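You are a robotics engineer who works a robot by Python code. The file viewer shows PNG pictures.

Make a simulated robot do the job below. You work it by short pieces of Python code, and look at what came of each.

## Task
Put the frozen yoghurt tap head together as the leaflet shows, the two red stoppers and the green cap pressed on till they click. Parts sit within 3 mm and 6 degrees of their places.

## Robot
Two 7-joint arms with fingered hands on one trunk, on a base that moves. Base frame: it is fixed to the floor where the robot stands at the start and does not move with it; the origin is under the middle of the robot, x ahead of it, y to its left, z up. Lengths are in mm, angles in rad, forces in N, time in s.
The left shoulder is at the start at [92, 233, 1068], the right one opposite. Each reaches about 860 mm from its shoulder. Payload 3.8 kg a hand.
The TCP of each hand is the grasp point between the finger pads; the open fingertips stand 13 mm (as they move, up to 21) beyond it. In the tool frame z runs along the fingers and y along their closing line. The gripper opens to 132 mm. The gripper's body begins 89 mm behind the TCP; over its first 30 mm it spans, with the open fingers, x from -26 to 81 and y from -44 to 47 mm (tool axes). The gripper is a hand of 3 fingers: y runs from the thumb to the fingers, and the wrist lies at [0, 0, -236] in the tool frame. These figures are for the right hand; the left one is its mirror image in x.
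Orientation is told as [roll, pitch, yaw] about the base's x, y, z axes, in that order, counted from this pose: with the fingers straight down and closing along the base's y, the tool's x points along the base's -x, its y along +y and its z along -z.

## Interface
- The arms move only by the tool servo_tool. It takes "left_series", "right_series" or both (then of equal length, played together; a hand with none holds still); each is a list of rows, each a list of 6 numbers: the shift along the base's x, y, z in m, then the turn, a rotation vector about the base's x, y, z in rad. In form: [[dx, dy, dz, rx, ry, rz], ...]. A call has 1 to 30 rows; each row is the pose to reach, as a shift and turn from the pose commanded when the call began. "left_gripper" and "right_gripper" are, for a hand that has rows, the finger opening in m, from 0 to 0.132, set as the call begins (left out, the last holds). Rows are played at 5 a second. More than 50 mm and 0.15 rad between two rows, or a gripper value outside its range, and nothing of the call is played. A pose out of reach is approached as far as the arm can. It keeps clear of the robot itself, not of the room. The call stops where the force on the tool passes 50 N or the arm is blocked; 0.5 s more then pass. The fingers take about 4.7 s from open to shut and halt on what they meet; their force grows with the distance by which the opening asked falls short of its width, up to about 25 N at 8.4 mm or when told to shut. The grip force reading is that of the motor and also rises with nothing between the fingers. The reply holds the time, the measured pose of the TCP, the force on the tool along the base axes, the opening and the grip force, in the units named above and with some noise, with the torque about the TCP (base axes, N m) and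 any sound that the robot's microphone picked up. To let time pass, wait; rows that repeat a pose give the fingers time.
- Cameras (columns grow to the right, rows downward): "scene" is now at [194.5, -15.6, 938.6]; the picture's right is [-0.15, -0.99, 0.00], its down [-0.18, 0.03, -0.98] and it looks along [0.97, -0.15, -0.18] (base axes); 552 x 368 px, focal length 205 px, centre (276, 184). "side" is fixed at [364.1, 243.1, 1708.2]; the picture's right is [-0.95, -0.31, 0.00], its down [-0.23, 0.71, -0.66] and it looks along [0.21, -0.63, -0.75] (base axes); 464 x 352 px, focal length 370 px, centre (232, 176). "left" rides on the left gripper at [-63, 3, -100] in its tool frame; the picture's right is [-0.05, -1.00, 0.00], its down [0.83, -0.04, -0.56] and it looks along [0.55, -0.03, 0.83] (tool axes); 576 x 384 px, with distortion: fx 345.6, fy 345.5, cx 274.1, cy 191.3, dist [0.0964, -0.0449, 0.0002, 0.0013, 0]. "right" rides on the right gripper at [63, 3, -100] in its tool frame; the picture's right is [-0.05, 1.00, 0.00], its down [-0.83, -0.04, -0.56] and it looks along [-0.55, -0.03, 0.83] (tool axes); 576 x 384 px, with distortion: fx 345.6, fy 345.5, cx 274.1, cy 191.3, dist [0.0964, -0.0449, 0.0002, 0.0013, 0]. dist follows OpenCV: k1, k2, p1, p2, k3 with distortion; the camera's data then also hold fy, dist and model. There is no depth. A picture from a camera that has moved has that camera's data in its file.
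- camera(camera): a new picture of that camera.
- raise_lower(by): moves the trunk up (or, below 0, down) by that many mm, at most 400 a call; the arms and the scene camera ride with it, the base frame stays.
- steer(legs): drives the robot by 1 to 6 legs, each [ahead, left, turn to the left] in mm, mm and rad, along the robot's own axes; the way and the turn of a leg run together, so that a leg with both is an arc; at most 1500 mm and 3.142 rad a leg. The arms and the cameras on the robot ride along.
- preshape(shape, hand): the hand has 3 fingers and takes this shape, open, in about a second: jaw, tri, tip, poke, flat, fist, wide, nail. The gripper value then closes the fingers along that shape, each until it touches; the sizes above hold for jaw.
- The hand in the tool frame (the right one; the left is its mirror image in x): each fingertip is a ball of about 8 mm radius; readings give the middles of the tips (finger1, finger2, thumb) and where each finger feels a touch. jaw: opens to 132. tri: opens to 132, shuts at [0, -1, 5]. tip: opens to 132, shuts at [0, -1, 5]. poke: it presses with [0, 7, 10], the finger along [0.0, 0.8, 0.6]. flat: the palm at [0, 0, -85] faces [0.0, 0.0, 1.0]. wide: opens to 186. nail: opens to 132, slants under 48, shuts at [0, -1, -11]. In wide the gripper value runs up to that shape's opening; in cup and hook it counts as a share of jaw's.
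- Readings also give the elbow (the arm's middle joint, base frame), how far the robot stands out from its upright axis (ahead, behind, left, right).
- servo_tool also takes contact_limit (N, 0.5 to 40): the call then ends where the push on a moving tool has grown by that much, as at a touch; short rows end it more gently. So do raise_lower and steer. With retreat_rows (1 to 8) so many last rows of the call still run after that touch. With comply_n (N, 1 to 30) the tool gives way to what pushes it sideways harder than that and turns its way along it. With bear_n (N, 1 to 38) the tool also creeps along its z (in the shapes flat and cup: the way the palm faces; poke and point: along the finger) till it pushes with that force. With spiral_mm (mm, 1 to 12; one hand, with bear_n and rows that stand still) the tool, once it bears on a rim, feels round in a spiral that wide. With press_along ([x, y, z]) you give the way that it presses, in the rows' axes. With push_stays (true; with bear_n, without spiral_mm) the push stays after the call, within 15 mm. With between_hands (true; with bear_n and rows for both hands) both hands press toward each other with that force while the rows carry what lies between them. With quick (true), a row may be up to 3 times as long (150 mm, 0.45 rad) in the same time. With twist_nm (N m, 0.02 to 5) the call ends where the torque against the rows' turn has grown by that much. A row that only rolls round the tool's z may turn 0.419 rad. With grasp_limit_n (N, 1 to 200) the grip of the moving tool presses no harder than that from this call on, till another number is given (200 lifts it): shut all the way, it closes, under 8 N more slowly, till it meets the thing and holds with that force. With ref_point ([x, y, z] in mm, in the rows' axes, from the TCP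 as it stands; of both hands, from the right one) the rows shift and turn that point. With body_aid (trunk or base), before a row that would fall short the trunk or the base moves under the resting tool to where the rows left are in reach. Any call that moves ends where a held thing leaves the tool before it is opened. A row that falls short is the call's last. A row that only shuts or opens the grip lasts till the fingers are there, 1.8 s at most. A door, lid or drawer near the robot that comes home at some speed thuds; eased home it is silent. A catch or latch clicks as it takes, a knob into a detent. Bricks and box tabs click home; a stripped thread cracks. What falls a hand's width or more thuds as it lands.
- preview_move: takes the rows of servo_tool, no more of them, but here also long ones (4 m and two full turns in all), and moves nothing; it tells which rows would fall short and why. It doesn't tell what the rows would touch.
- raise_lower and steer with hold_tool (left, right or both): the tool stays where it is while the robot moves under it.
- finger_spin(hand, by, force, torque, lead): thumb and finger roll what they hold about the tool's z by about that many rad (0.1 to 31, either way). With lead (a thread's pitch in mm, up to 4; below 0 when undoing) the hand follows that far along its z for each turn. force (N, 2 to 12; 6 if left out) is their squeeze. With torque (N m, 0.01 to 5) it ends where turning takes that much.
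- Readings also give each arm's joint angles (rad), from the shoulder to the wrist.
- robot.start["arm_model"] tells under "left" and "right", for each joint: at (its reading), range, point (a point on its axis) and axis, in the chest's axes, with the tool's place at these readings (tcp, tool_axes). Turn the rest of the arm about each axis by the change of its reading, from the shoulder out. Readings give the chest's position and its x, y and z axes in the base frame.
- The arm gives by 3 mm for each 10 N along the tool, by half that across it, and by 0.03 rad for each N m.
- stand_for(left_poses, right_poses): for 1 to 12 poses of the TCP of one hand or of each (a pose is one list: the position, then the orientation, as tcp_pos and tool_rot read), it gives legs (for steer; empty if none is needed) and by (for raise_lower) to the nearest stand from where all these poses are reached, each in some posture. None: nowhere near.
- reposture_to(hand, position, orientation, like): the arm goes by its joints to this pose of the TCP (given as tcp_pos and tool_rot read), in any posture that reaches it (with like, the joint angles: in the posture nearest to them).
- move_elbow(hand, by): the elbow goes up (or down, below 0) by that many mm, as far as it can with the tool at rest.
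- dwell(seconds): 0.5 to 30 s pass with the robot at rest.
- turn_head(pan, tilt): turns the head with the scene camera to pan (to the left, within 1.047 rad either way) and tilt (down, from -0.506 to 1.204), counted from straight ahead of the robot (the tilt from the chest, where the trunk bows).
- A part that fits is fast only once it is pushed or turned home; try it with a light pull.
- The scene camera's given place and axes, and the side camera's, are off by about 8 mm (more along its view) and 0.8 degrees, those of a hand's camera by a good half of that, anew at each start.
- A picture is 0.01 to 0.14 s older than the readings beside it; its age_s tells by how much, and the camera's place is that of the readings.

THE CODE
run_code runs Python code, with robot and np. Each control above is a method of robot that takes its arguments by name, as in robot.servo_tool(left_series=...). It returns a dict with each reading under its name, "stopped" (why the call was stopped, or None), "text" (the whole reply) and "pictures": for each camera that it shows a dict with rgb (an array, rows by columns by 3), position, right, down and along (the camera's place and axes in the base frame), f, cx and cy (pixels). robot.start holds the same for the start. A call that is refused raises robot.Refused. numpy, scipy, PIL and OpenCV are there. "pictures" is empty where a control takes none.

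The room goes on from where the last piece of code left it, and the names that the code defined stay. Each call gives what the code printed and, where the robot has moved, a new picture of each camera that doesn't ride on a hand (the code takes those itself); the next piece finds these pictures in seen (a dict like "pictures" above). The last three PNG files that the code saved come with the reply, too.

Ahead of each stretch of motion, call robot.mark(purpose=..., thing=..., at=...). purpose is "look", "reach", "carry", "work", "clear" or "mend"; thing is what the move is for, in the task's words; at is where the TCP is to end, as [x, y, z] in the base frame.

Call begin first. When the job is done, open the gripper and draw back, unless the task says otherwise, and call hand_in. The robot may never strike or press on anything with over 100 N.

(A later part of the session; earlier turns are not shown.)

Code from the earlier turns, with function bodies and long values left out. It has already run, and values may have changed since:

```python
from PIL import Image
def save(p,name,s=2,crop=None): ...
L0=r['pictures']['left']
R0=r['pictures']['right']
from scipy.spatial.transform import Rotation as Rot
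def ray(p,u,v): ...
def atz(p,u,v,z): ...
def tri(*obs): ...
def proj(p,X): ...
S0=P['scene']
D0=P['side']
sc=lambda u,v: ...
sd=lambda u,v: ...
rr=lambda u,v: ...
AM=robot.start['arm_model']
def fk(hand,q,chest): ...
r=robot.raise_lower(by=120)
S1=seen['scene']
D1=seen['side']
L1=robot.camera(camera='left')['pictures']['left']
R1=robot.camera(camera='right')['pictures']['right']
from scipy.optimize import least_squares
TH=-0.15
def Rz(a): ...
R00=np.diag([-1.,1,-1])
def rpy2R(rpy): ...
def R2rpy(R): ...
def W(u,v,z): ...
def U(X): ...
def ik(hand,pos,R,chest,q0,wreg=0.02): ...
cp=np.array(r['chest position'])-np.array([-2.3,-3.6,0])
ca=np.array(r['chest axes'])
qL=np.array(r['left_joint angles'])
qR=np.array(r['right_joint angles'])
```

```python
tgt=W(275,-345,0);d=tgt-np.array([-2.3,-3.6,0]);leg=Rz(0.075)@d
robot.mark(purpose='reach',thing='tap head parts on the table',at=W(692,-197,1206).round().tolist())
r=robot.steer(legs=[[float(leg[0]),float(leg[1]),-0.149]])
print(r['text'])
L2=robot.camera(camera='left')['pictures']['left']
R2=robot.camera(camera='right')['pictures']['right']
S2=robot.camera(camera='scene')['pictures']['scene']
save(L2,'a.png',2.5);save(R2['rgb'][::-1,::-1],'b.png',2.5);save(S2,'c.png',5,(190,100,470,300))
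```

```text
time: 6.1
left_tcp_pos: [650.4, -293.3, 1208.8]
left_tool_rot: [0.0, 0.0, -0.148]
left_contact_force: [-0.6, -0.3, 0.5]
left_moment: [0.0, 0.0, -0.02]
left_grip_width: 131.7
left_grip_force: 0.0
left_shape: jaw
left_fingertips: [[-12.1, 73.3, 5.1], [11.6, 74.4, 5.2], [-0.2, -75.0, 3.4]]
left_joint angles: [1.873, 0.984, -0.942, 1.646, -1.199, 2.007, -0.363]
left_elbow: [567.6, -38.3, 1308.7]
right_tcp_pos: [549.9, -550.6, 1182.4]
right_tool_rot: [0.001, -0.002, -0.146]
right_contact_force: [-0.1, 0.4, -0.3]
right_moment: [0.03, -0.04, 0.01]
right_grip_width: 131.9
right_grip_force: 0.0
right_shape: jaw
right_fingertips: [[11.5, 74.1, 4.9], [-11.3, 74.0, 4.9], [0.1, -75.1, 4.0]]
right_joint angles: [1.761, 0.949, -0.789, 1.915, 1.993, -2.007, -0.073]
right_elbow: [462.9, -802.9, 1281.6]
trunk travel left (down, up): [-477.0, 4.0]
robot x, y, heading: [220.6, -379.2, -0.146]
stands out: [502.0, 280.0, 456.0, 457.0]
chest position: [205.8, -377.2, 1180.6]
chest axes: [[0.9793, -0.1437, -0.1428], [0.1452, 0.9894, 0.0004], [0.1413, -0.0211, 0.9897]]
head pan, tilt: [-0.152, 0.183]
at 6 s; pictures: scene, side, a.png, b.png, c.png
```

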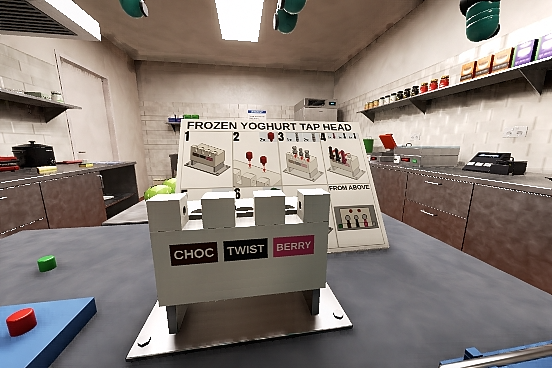

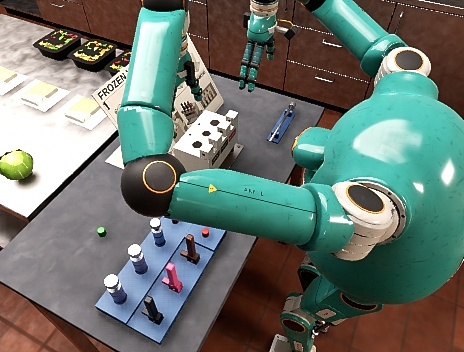

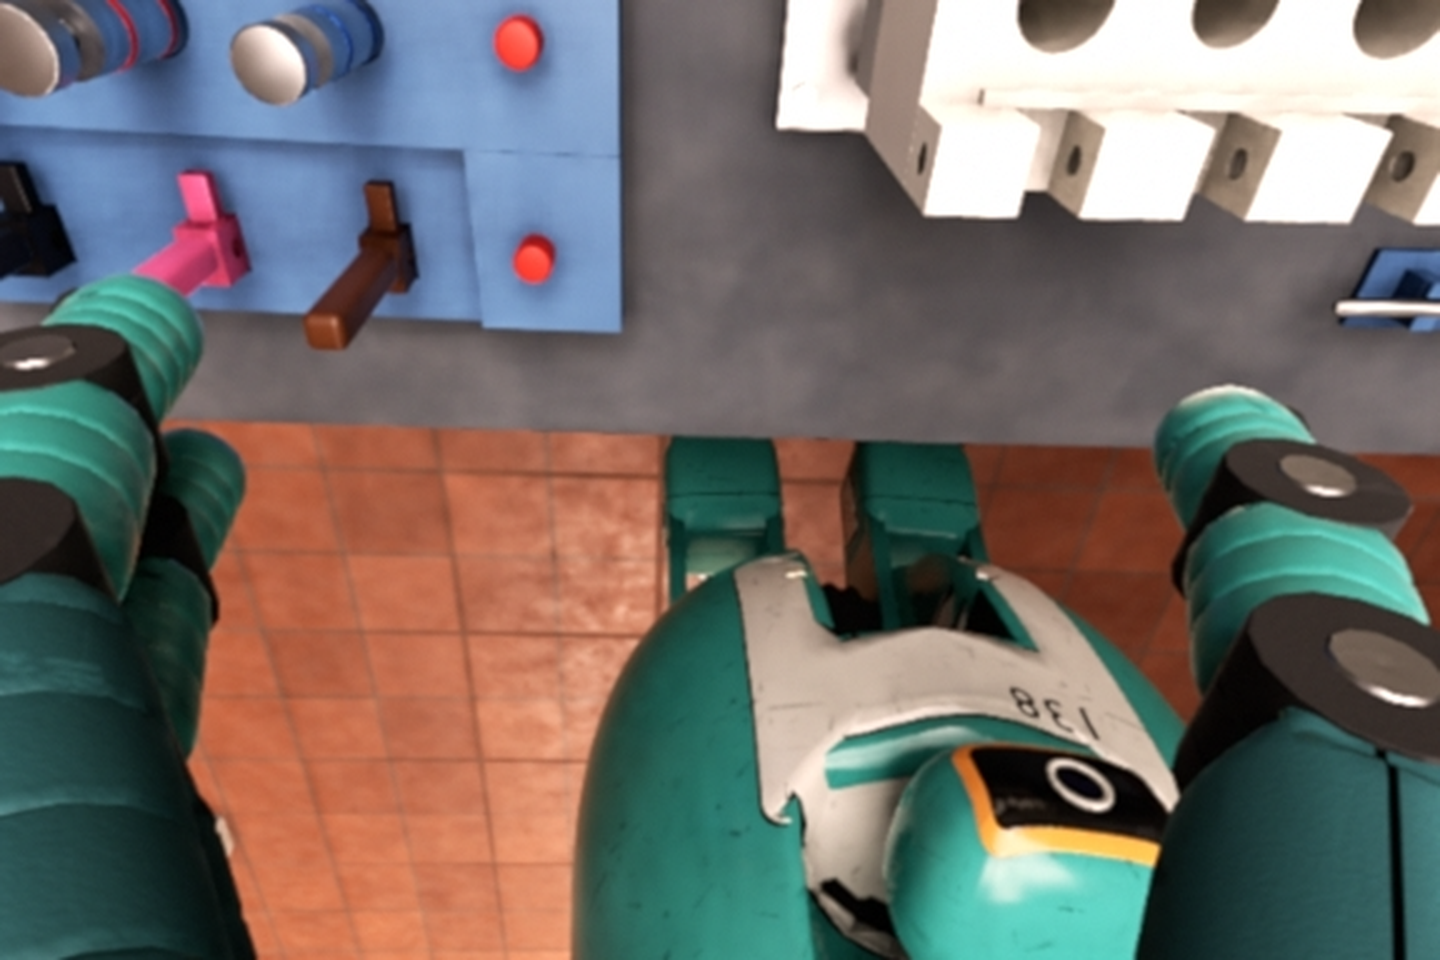

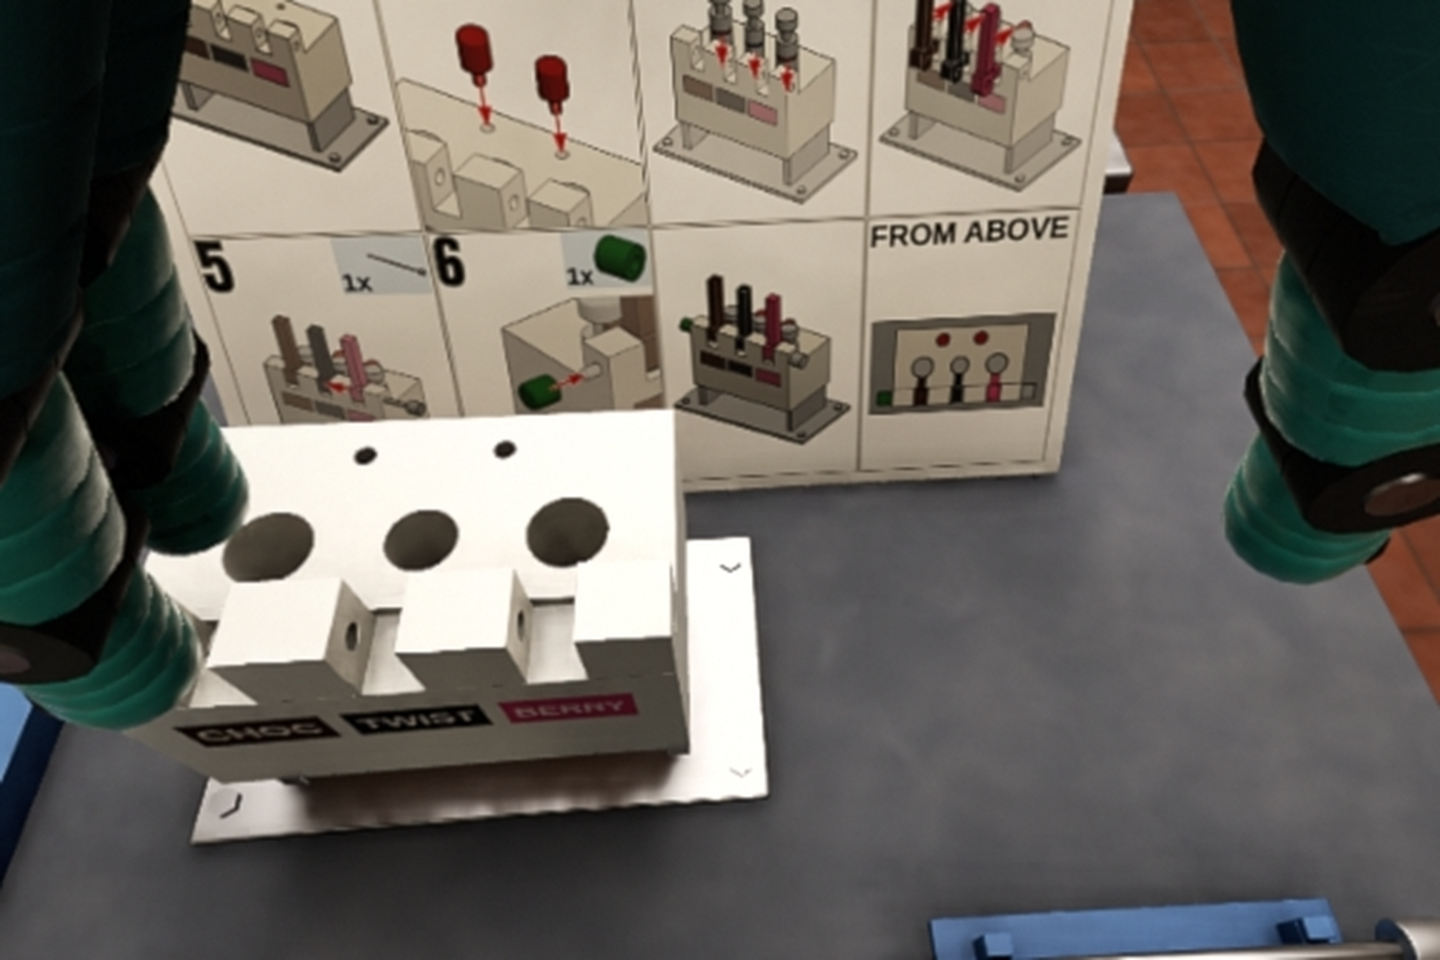

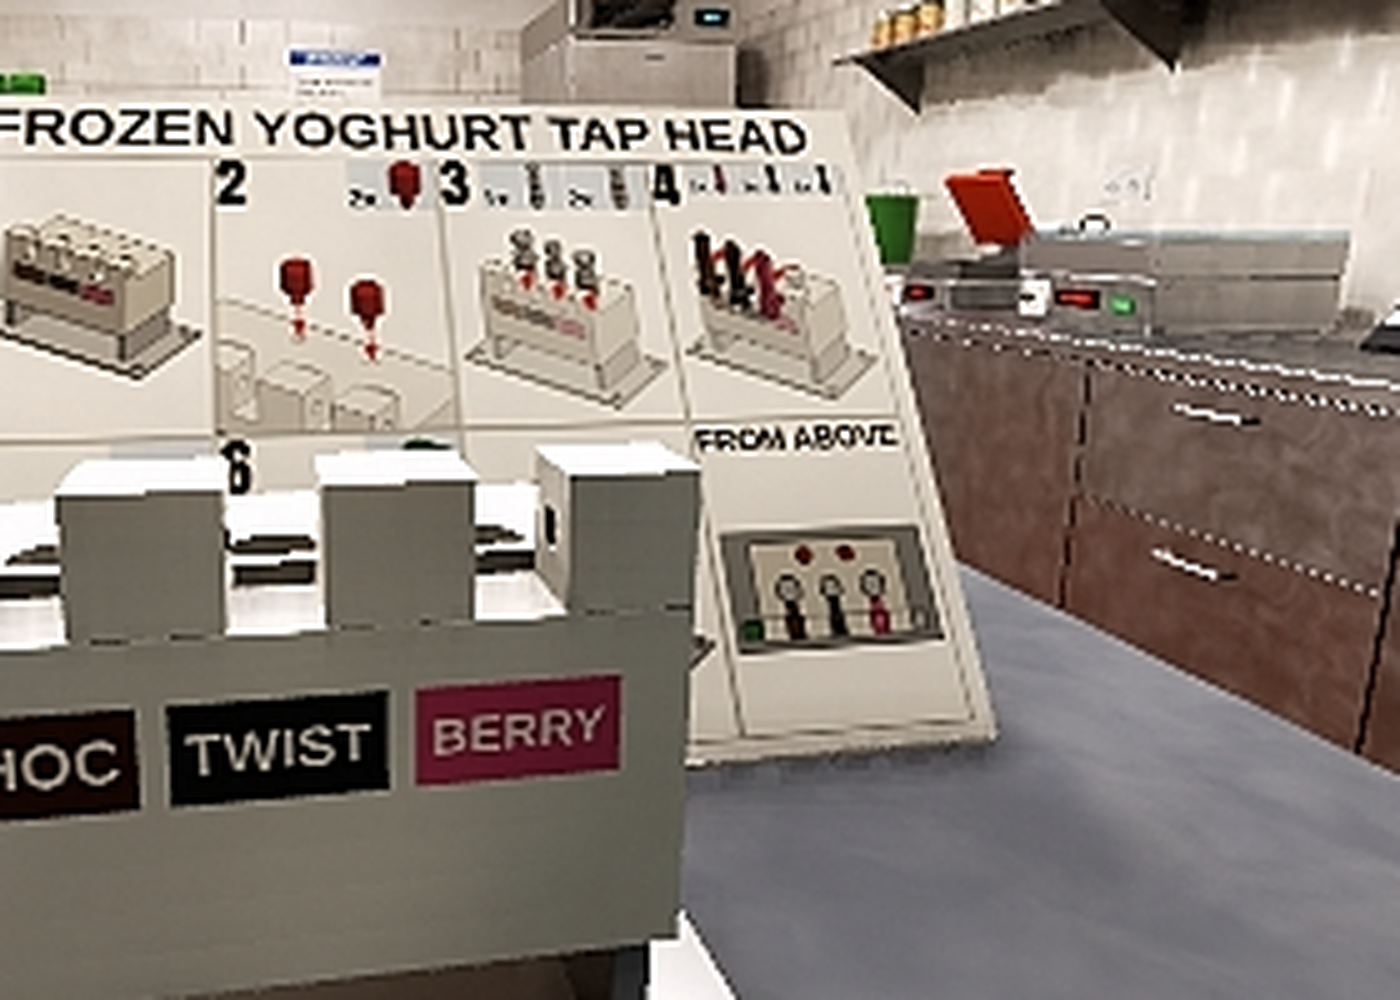

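```python
def snap(cam,n=4):
    ps=[];rs=[]
    for i in range(n):
        r=robot.camera(camera=cam);ps.append(r['pictures'][cam]);rs.append(r)
    p=dict(ps[-1]);p['rgb']=np.mean([q['rgb'] for q in ps],0).round().astype(np.uint8)
    for k in('position','right','down','along'): p[k]=np.mean([q[k] for q in ps],0)
    p['sd']=np.std([q['position'] for q in ps],0);p['cam']=cam;p['r']=rs[-1]
    return p
L2=snap('left');R2=snap('right');S2=snap('scene')
print(L2['sd'],R2['sd'],S2['sd'],L2['position'],L2['r']['text'])
for p,c in[(L0,'left'),(L1,'left'),(R0,'right'),(R1,'right'),(S0,'scene'),(S1,'scene'),(D0,'side'),(D1,'side')]: p['cam']=c
from PIL import ImageDraw
def view(p,name,crop=None,s=4,pts=None,lines=None,grid=20,gamma=1):
    a=p['rgb'];h,w=a.shape[:2]
    if gamma!=1: a=(255*(a/255.)**gamma).astype(np.uint8)
    if crop is None: crop=(0,0,w,h)
    crop=[int(c) for c in crop]
    im=Image.fromarray(a).crop(crop).resize((int((crop[2]-crop[0])*s),int((crop[3]-crop[1])*s)),Image.BICUBIC)
    d=ImageDraw.Draw(im);T=lambda q:((q[0]+.5-crop[0])*s,(q[1]+.5-crop[1])*s)
    if grid:
        for x in range(-(-crop[0]//grid)*grid,crop[2],grid):
            X=T((x,0))[0];d.line([(X,0),(X,8)],fill='yellow');d.text((X+2,8),str(x),fill='yellow')
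        for y in range(-(-crop[1]//grid)*grid,crop[3],grid):
            Y=T((0,y))[1];d.line([(0,Y),(8,Y)],fill='yellow');d.text((10,Y-5),str(y),fill='yellow')
    if pts is not None:
        for q in pts:
            x,y=T(q);d.line([(x-4,y),(x+4,y)],fill='lime');d.line([(x,y-4),(x,y+4)],fill='lime')
    for l in lines or []: d.line([T(q) for q in l],fill='cyan')
    im.save(name);return im
view(R2,'a.png',(260,30,520,230),5.5,gamma=2)
view(L2,'b.png',(296,0,576,140),5,gamma=2)
view(S2,'c.png',(116,170,366,368),5.6)
```

```text
[0. 0. 0.] [0. 0. 0.] [0. 0. 0.] [ 713.7 -301.  1307.6] taken
at 6 s; pictures: a.png, b.png, c.png
```

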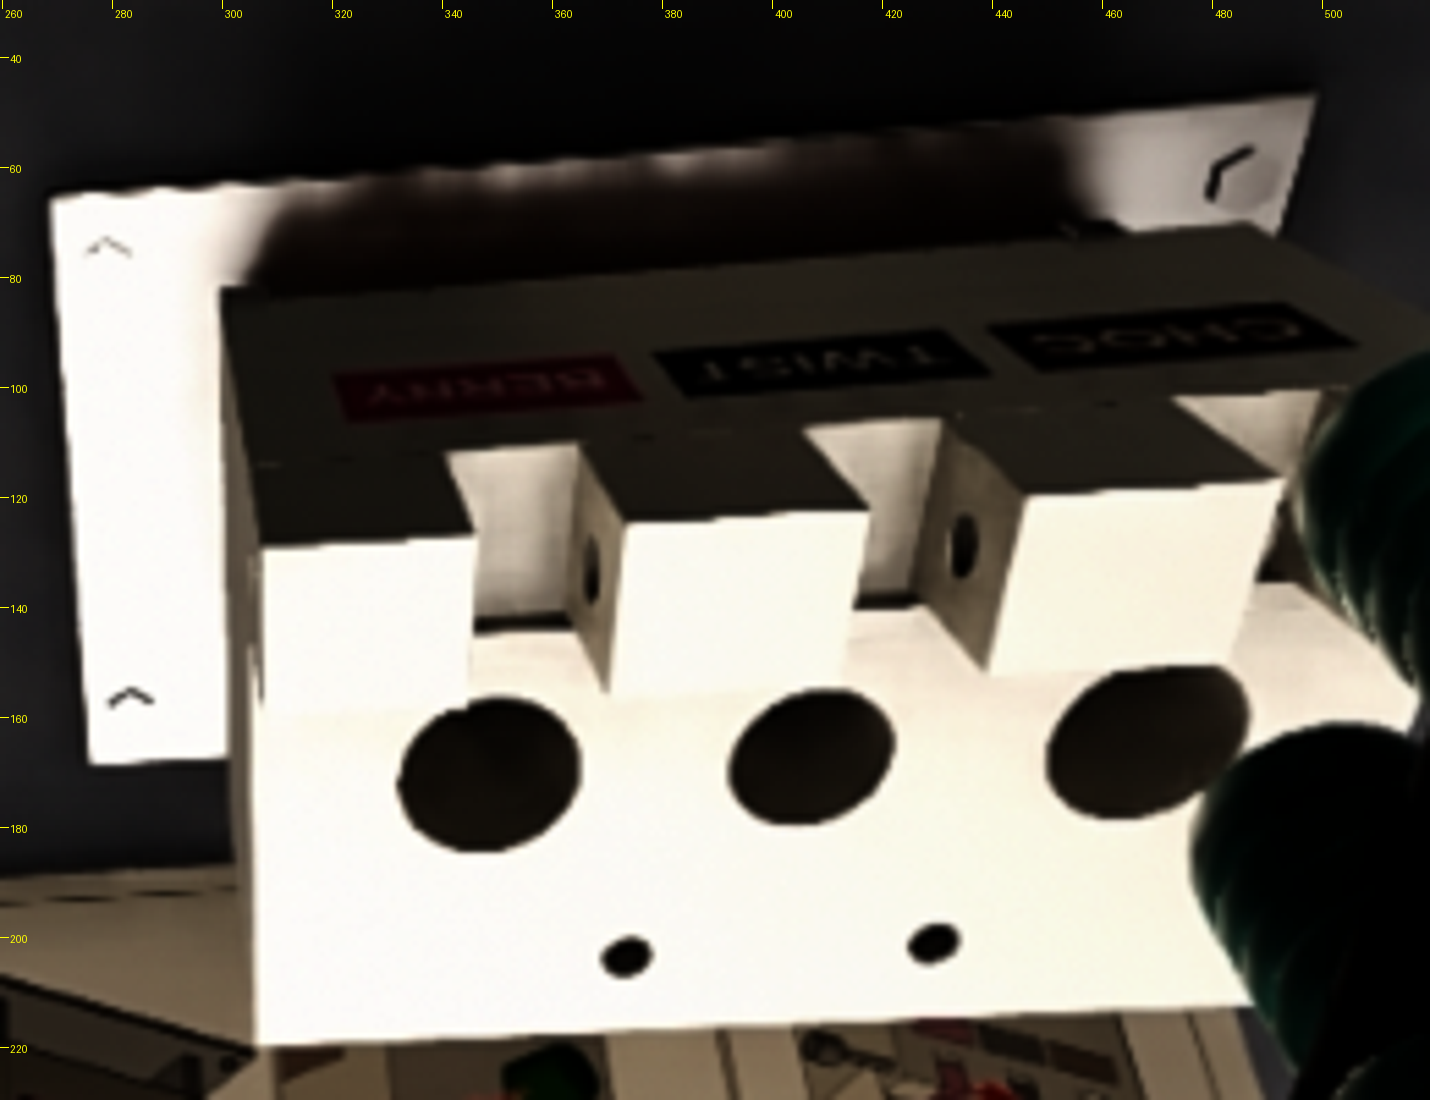

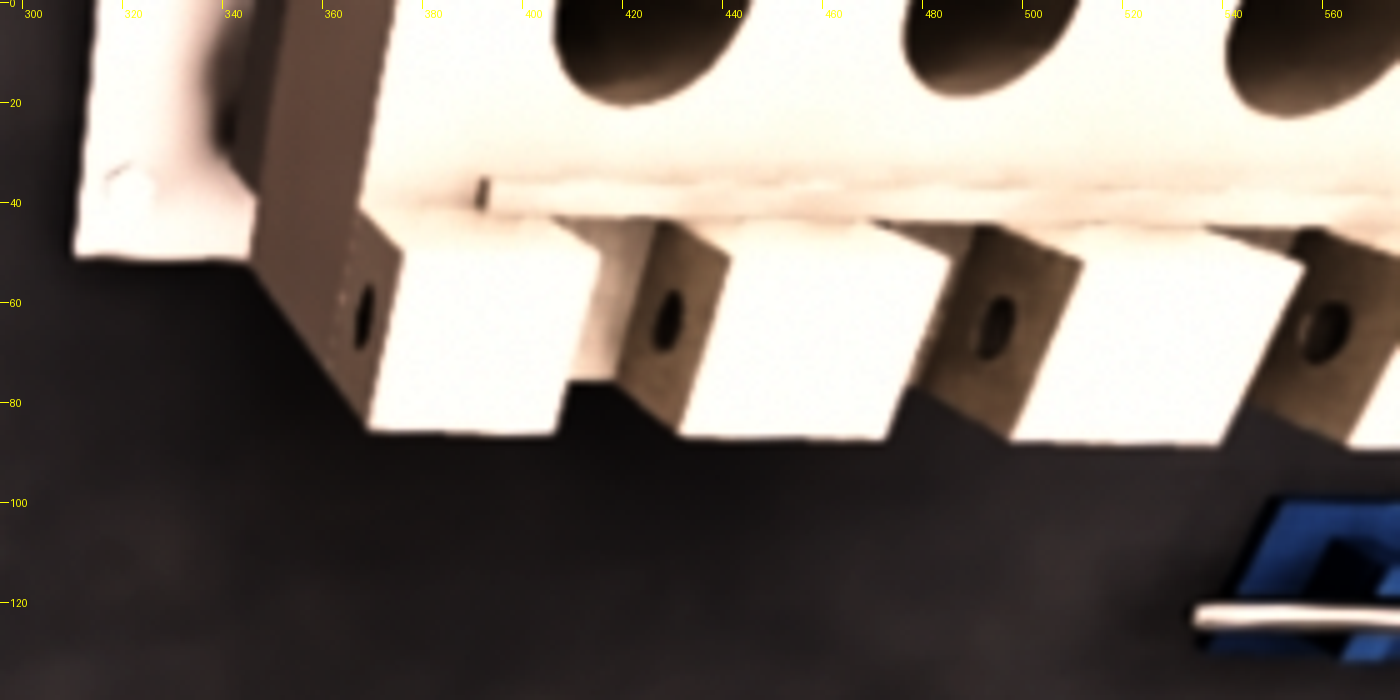

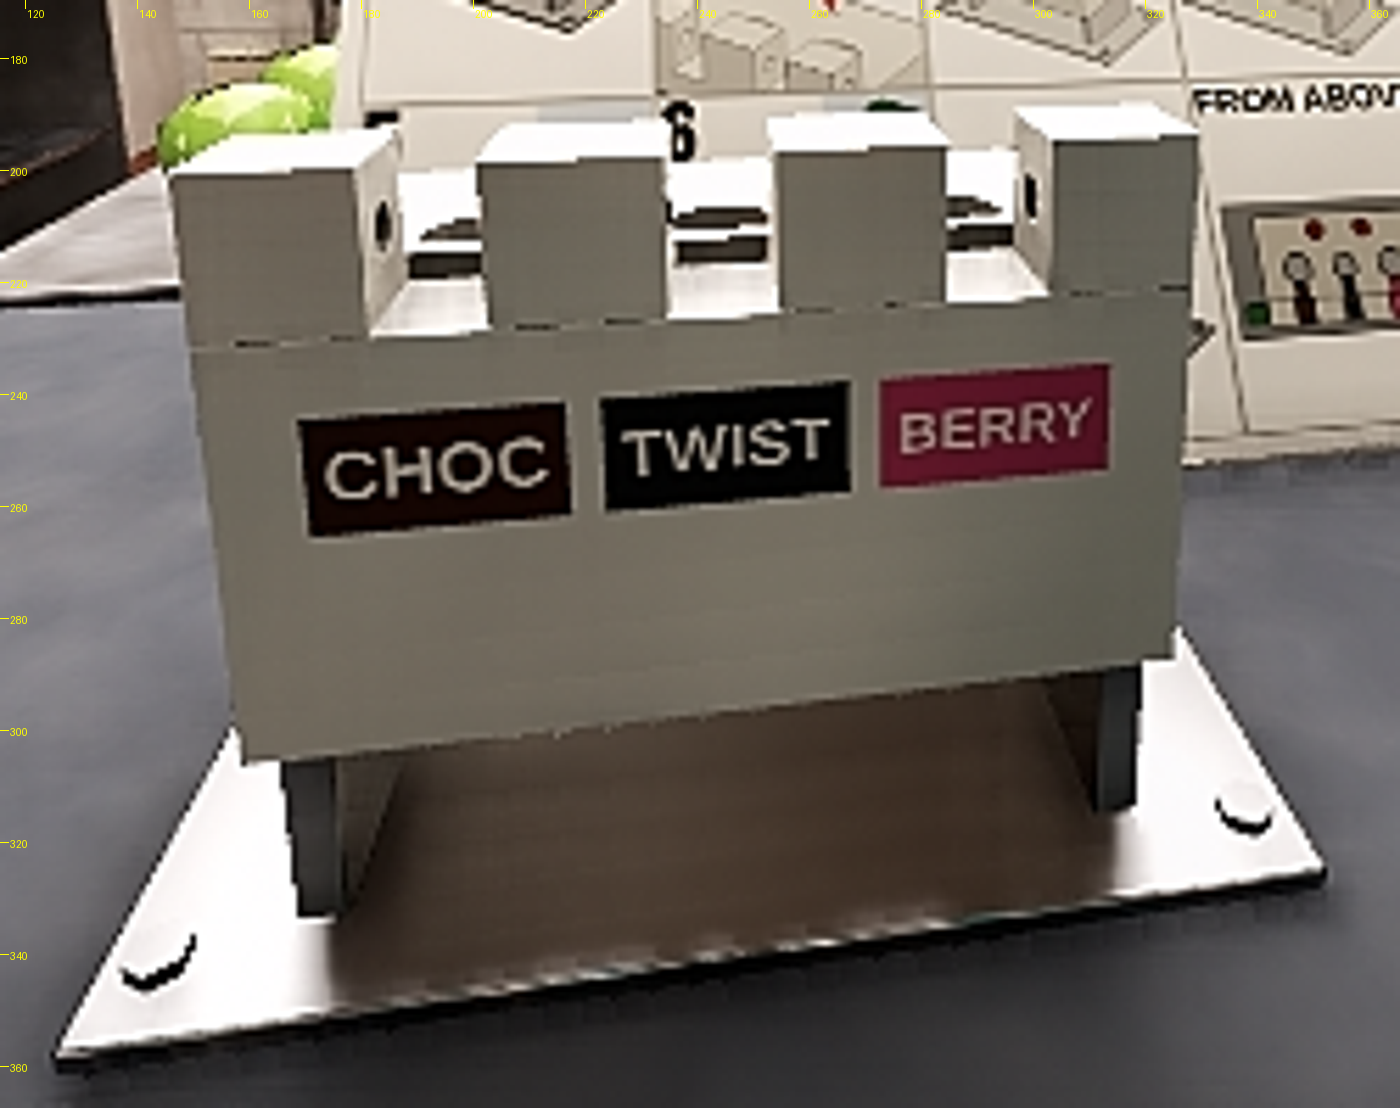

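```python
OBS=[]
def add(p,crop,s,d):
    for k,(x,y) in d.items(): OBS.append((p,k,np.array([crop[0]+x/s-.5,crop[1]+y/s-.5])))
add(R2,(260,30),5.5,dict(t4FR=(263,548),t4FL=(474,535),t3FR=(626,523),t3FL=(869,510),t3BR=(609,694),t2FR=(1028,495),t2FL=(1283,480),t2BR=(987,675),
 b4FL=(446,452),b3FR=(579,442),b3FL=(803,428),b2FR=(941,418),b2FL=(1171,399),backR=(257,1046),sR=(627,957),sL=(934,943),hR=(489,774),hM=(811,757),
 botR=(220,288),botL=(1250,222),plFR=(49,199),plFL=(1319,93),plBR=(90,765),p3R=(591,571),p2R=(963,546)))
add(L2,(296,0),5,dict(t1FL=(368,430),t1FR=(556,433),t1BL=(404,251),t1BR=(600,254),t2FL=(679,435),t2FR=(886,439),t2BL=(732,257),t2BR=(951,259),t3FL=(1009,441),t3FR=(1221,445),t3BL=(1085,261),t3BR=(1306,265),t4FL=(1346,448),p1L=(364,317),p2L=(668,321),p3L=(995,328),p4L=(1325,332),plFL=(75,258),b1BL=(359,207)))
add(S2,(116,170),5.6,dict(t1FL=(170,177),t1FR=(354,168),t2FL=(477,164),t2FR=(664,156),t3FL=(776,152),t3FR=(948,145),t4FL=(1053,140),t4FR=(1198,135),b1FR=(369,337),b2FL=(489,328),b2FR=(668,319),b3FL=(779,311),b3FR=(946,301),b4FL=(1048,294),botL=(243,764),botR=(1174,657),plFL=(55,1056),plFR=(1325,868),p1R=(382,226),p4L=(1031,195)))
ST=dict(r)
def upd(r):
    ST.update(r);return r
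def pose(h): return np.array(ST[h+'_tcp_pos'],float),rpy2R(ST[h+'_tool_rot'])
def show(r,hs=('left',)):
    print('t',r.get('time'),'stopped:',r['stopped'])
    for h in hs:
        if h+'_tcp_pos' not in r: continue
        print(h,'uvz',U(r[h+'_tcp_pos']).round(1),'rot',r[h+'_tool_rot'],'F',U(r[h+'_contact_force']).round(1),'M',U(r[h+'_moment']).round(2),'w',r[h+'_grip_width'],'gf',r[h+'_grip_force'],'tips',r[h+'_fingertips'],'q',r[h+'_joint angles'])
    known=('time','left_tcp','left_tool','left_contact_force:','left_moment','left_grip','left_shape','left_fingertips','left_joint','left_elbow','right_tcp','right_tool','right_contact_force:','right_moment','right_grip','right_shape','right_fingertips','right_joint','right_elbow','trunk','robot x','stands','chest','head')
    for l in r['text'].split('\n'):
        if not l.startswith(known): print('  |',l)
from scipy.spatial.transform import Slerp
from scipy.ndimage import gaussian_filter1d
def path(p0,R0,wps,n=None,step=36,astep=0.11,blend=12):
    P=[np.array(p0,float)]+[np.array(w[0],float) for w in wps];Rs=[R0]
    for w in wps: Rs.append(w[1] if w[1] is not None else Rs[-1])
    c=[0]
    for i in range(len(wps)): c.append(c[-1]+max(np.linalg.norm(P[i+1]-P[i])/step,np.linalg.norm(Rot.from_matrix(Rs[i+1]@Rs[i].T).as_rotvec())/astep,1e-3))
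    c=np.array(c)
    if n is None: n=int(np.ceil(c[-1]))+2
    t=np.linspace(0,1,401);a=min(.5,2./n);vel=np.clip(np.minimum(t,1-t)/a,0.02,1);s=np.r_[0,np.cumsum((vel[1:]+vel[:-1])/2)];s=s/s[-1]*c[-1]
    ss=np.clip(np.interp(np.arange(1,n+1)/n,t,s),0,c[-1]);sl=Slerp(c,Rot.from_matrix(np.array(Rs)));P=np.array(P)
    rows=[]
    for x in ss:
        w=min(blend/step,x,c[-1]-x);xs=np.linspace(x-w,x+w,7)
        p=np.array([np.interp(xs,c,P[:,k]).mean() for k in range(3)])
        rows.append(np.r_[(p-P[0])/1000,Rot.from_matrix(sl(x).as_matrix()@R0.T).as_rotvec()].tolist())
    return rows
def go(left=None,right=None,lg=None,rg=None,n=None,step=36,astep=0.11,hold=0,blend=12,pre=False,quiet=False,**kw):
    a={};hs=[(h,w) for h,w in(('left',left),('right',right)) if w is not None]
    if n is None: n=max(len(path(*pose(h),w,None,step,astep)) for h,w in hs)
    for h,w in hs:
        rows=path(*pose(h),w,n,step,astep,blend);a[h+'_series']=rows+[rows[-1]]*hold
    if pre:
        print(n,robot.preview_move(**a)['text']);return
    if lg is not None:a['left_gripper']=lg/1000
    if rg is not None:a['right_gripper']=rg/1000
    r=upd(robot.servo_tool(**a,**kw))
    if not quiet: show(r,[h for h,w in hs])
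    return r
def mark(pu,th,p): robot.mark(purpose=pu,thing=th,at=[round(float(x),1) for x in p])
RY=rpy2R([0,0,TH+np.pi/2])
lw=[(W(700,-175,1110),RY)];rw=[(W(625,-660,1130),RY)]
go(lw,rw,pre=True)
```

```text
17 every row is in reach
left fingertips at the last pose, as now bent (base frame): [[595.0, -255.0, 1104.0], [591.0, -279.0, 1104.0], [740.0, -289.0, 1105.0]]
right fingertips at the last pose, as now bent (base frame): [[444.0, -746.0, 1124.0], [447.0, -722.0, 1124.0], [593.0, -757.0, 1125.0]]
at 6 s; pictures: scene, side
```

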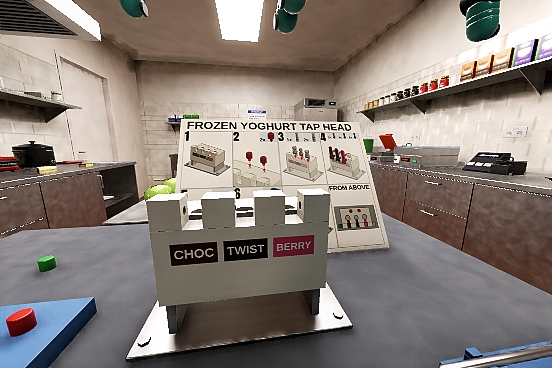

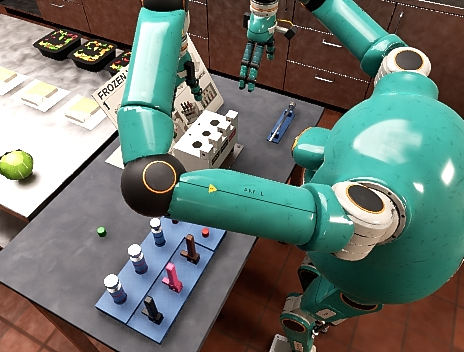

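```python
RS=rpy2R([0,0,TH+0.85])
mark('reach','red stopper',W(698,-123,920))
r=go([(W(698,-130,1050),RS)],[(W(625,-660,1130),RY)],lg=75,rg=80)
L3=snap('left');R3=snap('right')
view(L3,'a.png',None,2.5);view(R3,'b.png',None,2.5)
```

```text
t 10.0 stopped: None
left uvz [ 698.9 -130.  1049.1] rot [0.002, 0.0, 0.703] F [ 0.2  0.3 -1. ] M [ 0.03 -0.01  0.01] w 74.6 gf 0.1 tips [[-11.6, 45.9, 5.0], [12.6, 45.4, 5.0], [0.1, -46.4, 4.6]] q [1.738, 1.225, -1.316, 1.906, -1.309, 1.573, 0.335]
right uvz [ 623.8 -660.  1129.3] rot [0.001, -0.003, 1.42] F [0.6 1.2 0.3] M [-0.02  0.02  0.03] w 79.7 gf 0.1 tips [[11.5, 47.9, 6.4], [-12.8, 48.3, 5.9], [-0.1, -48.5, 4.6]] q [1.492, 1.602, -0.846, 2.046, 1.983, -1.827, -2.246]
  | left joints allow a turn about the tool's z of: [3.316, -2.618]
  | right joints allow a turn about the tool's z of: [5.236, -0.698]
at 10 s; pictures: scene, side, a.png, b.png
```

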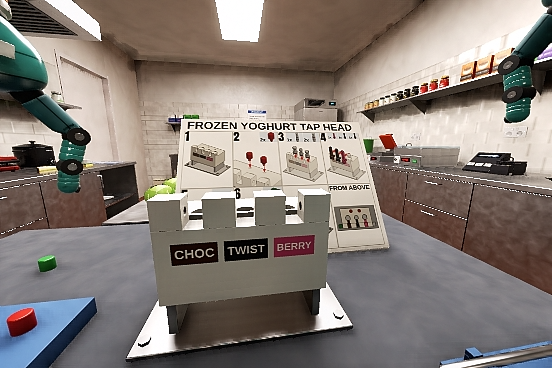

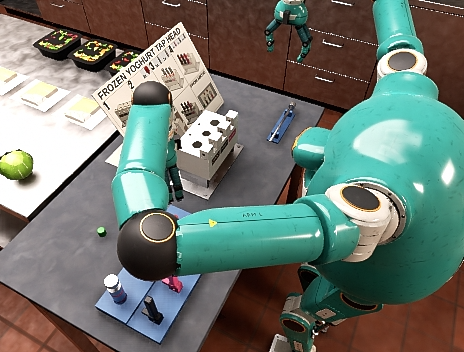

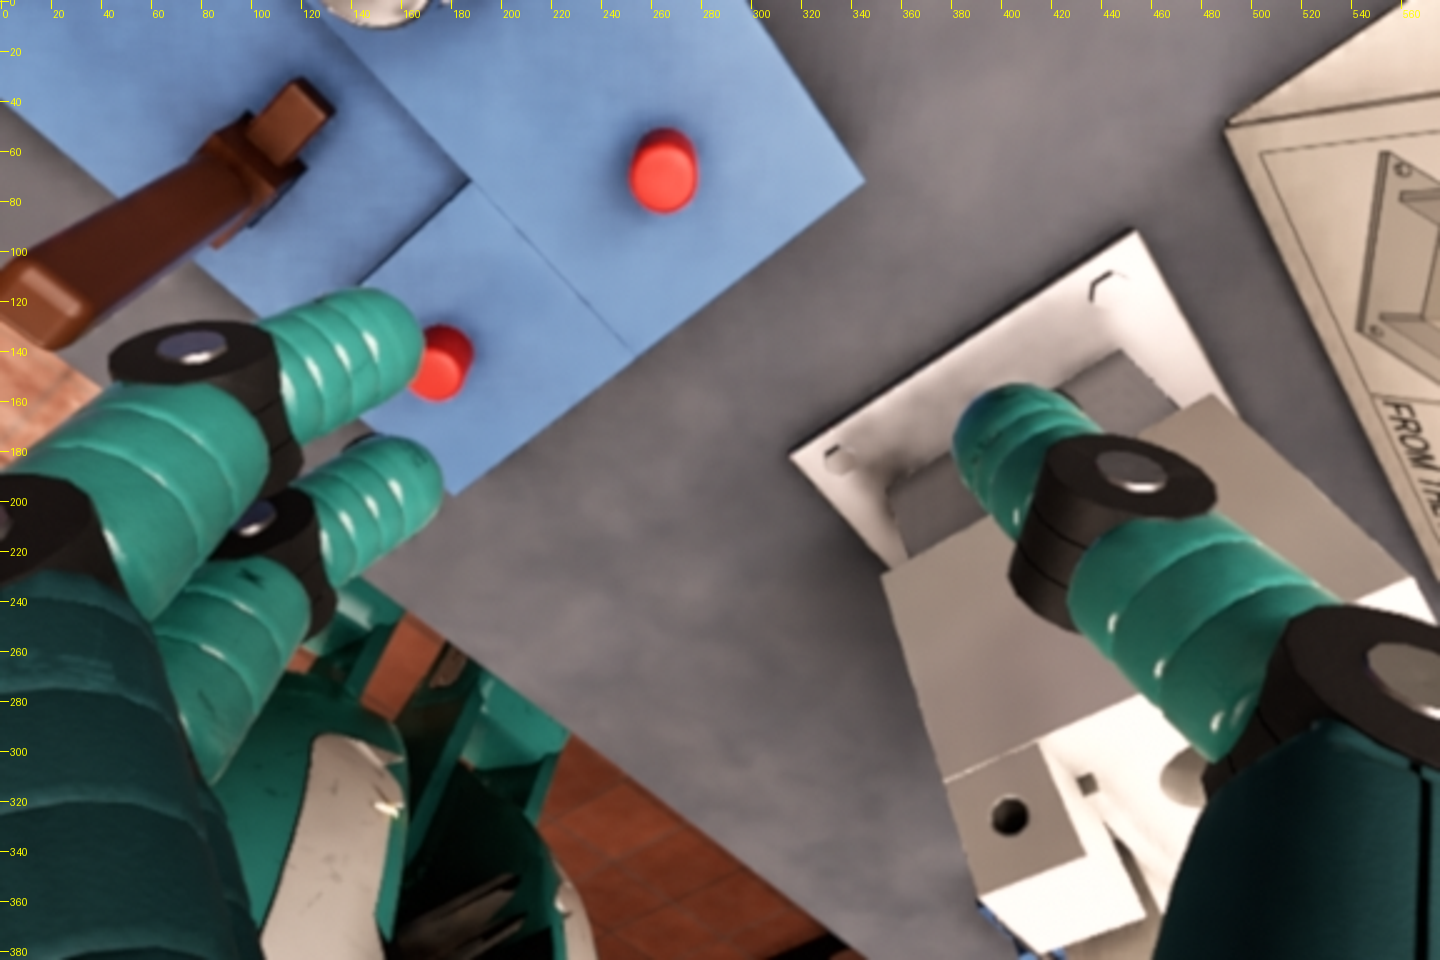

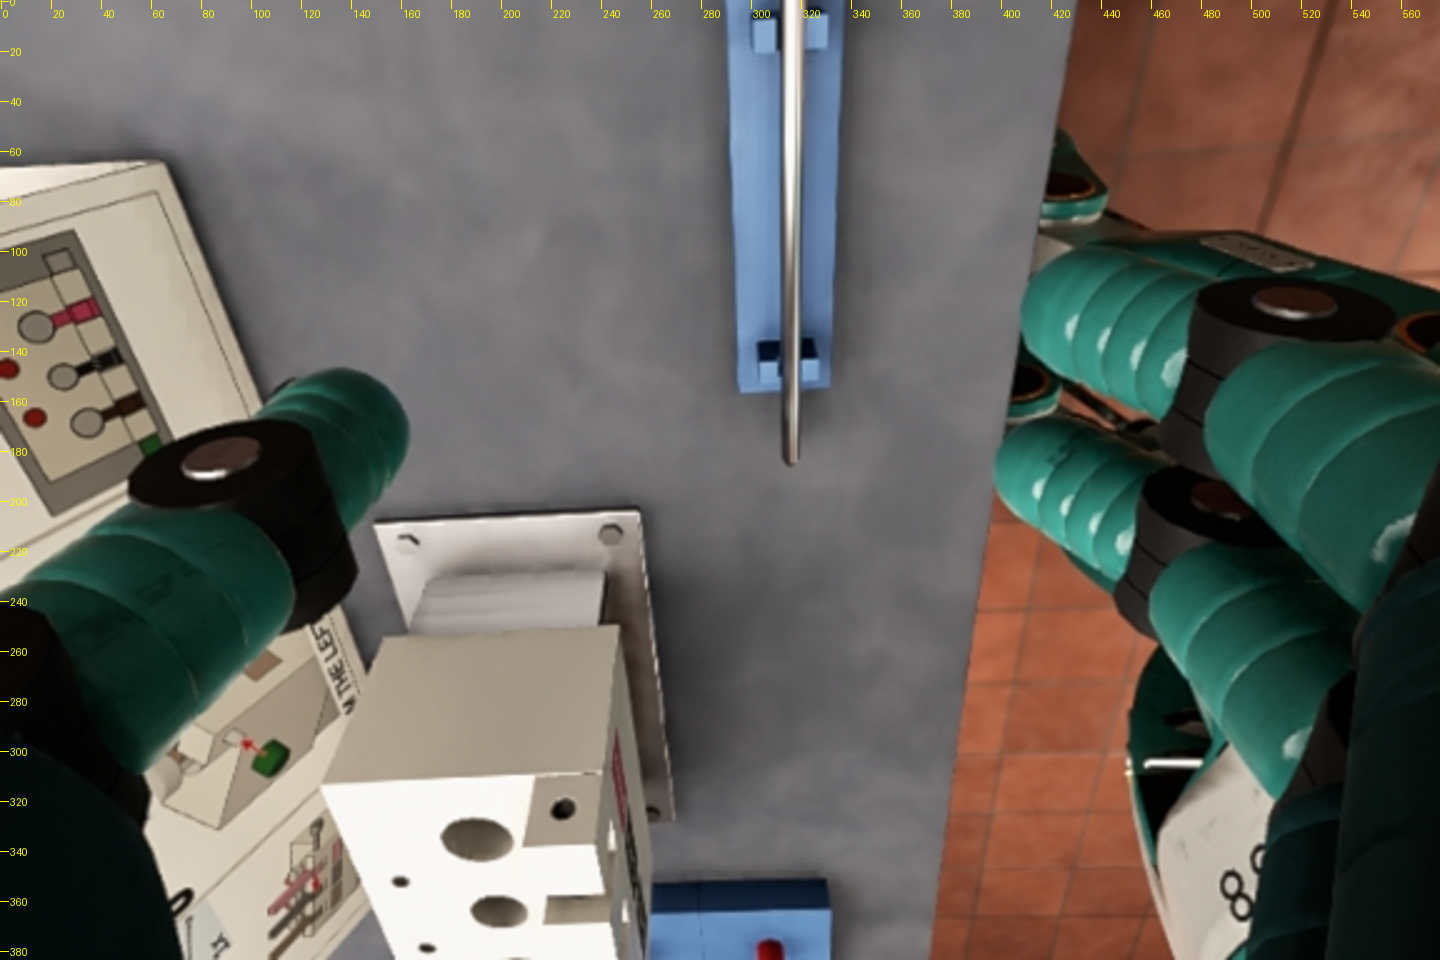

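```python
view(L3,'a.png',(300,80,576,384),4)
view(R3,'b.png',(110,190,350,384),6)
a=view(L3,'c.png',(140,30,360,210),4);b=view(L2,'c.png',(160,0,270,150),4.8)
im=Image.new('RGB',(a.width+b.width,720));im.paste(a,(0,0));im.paste(b,(a.width,0));im.save('c.png')
```

```text
at 10 s; pictures: a.png, b.png, c.png
```

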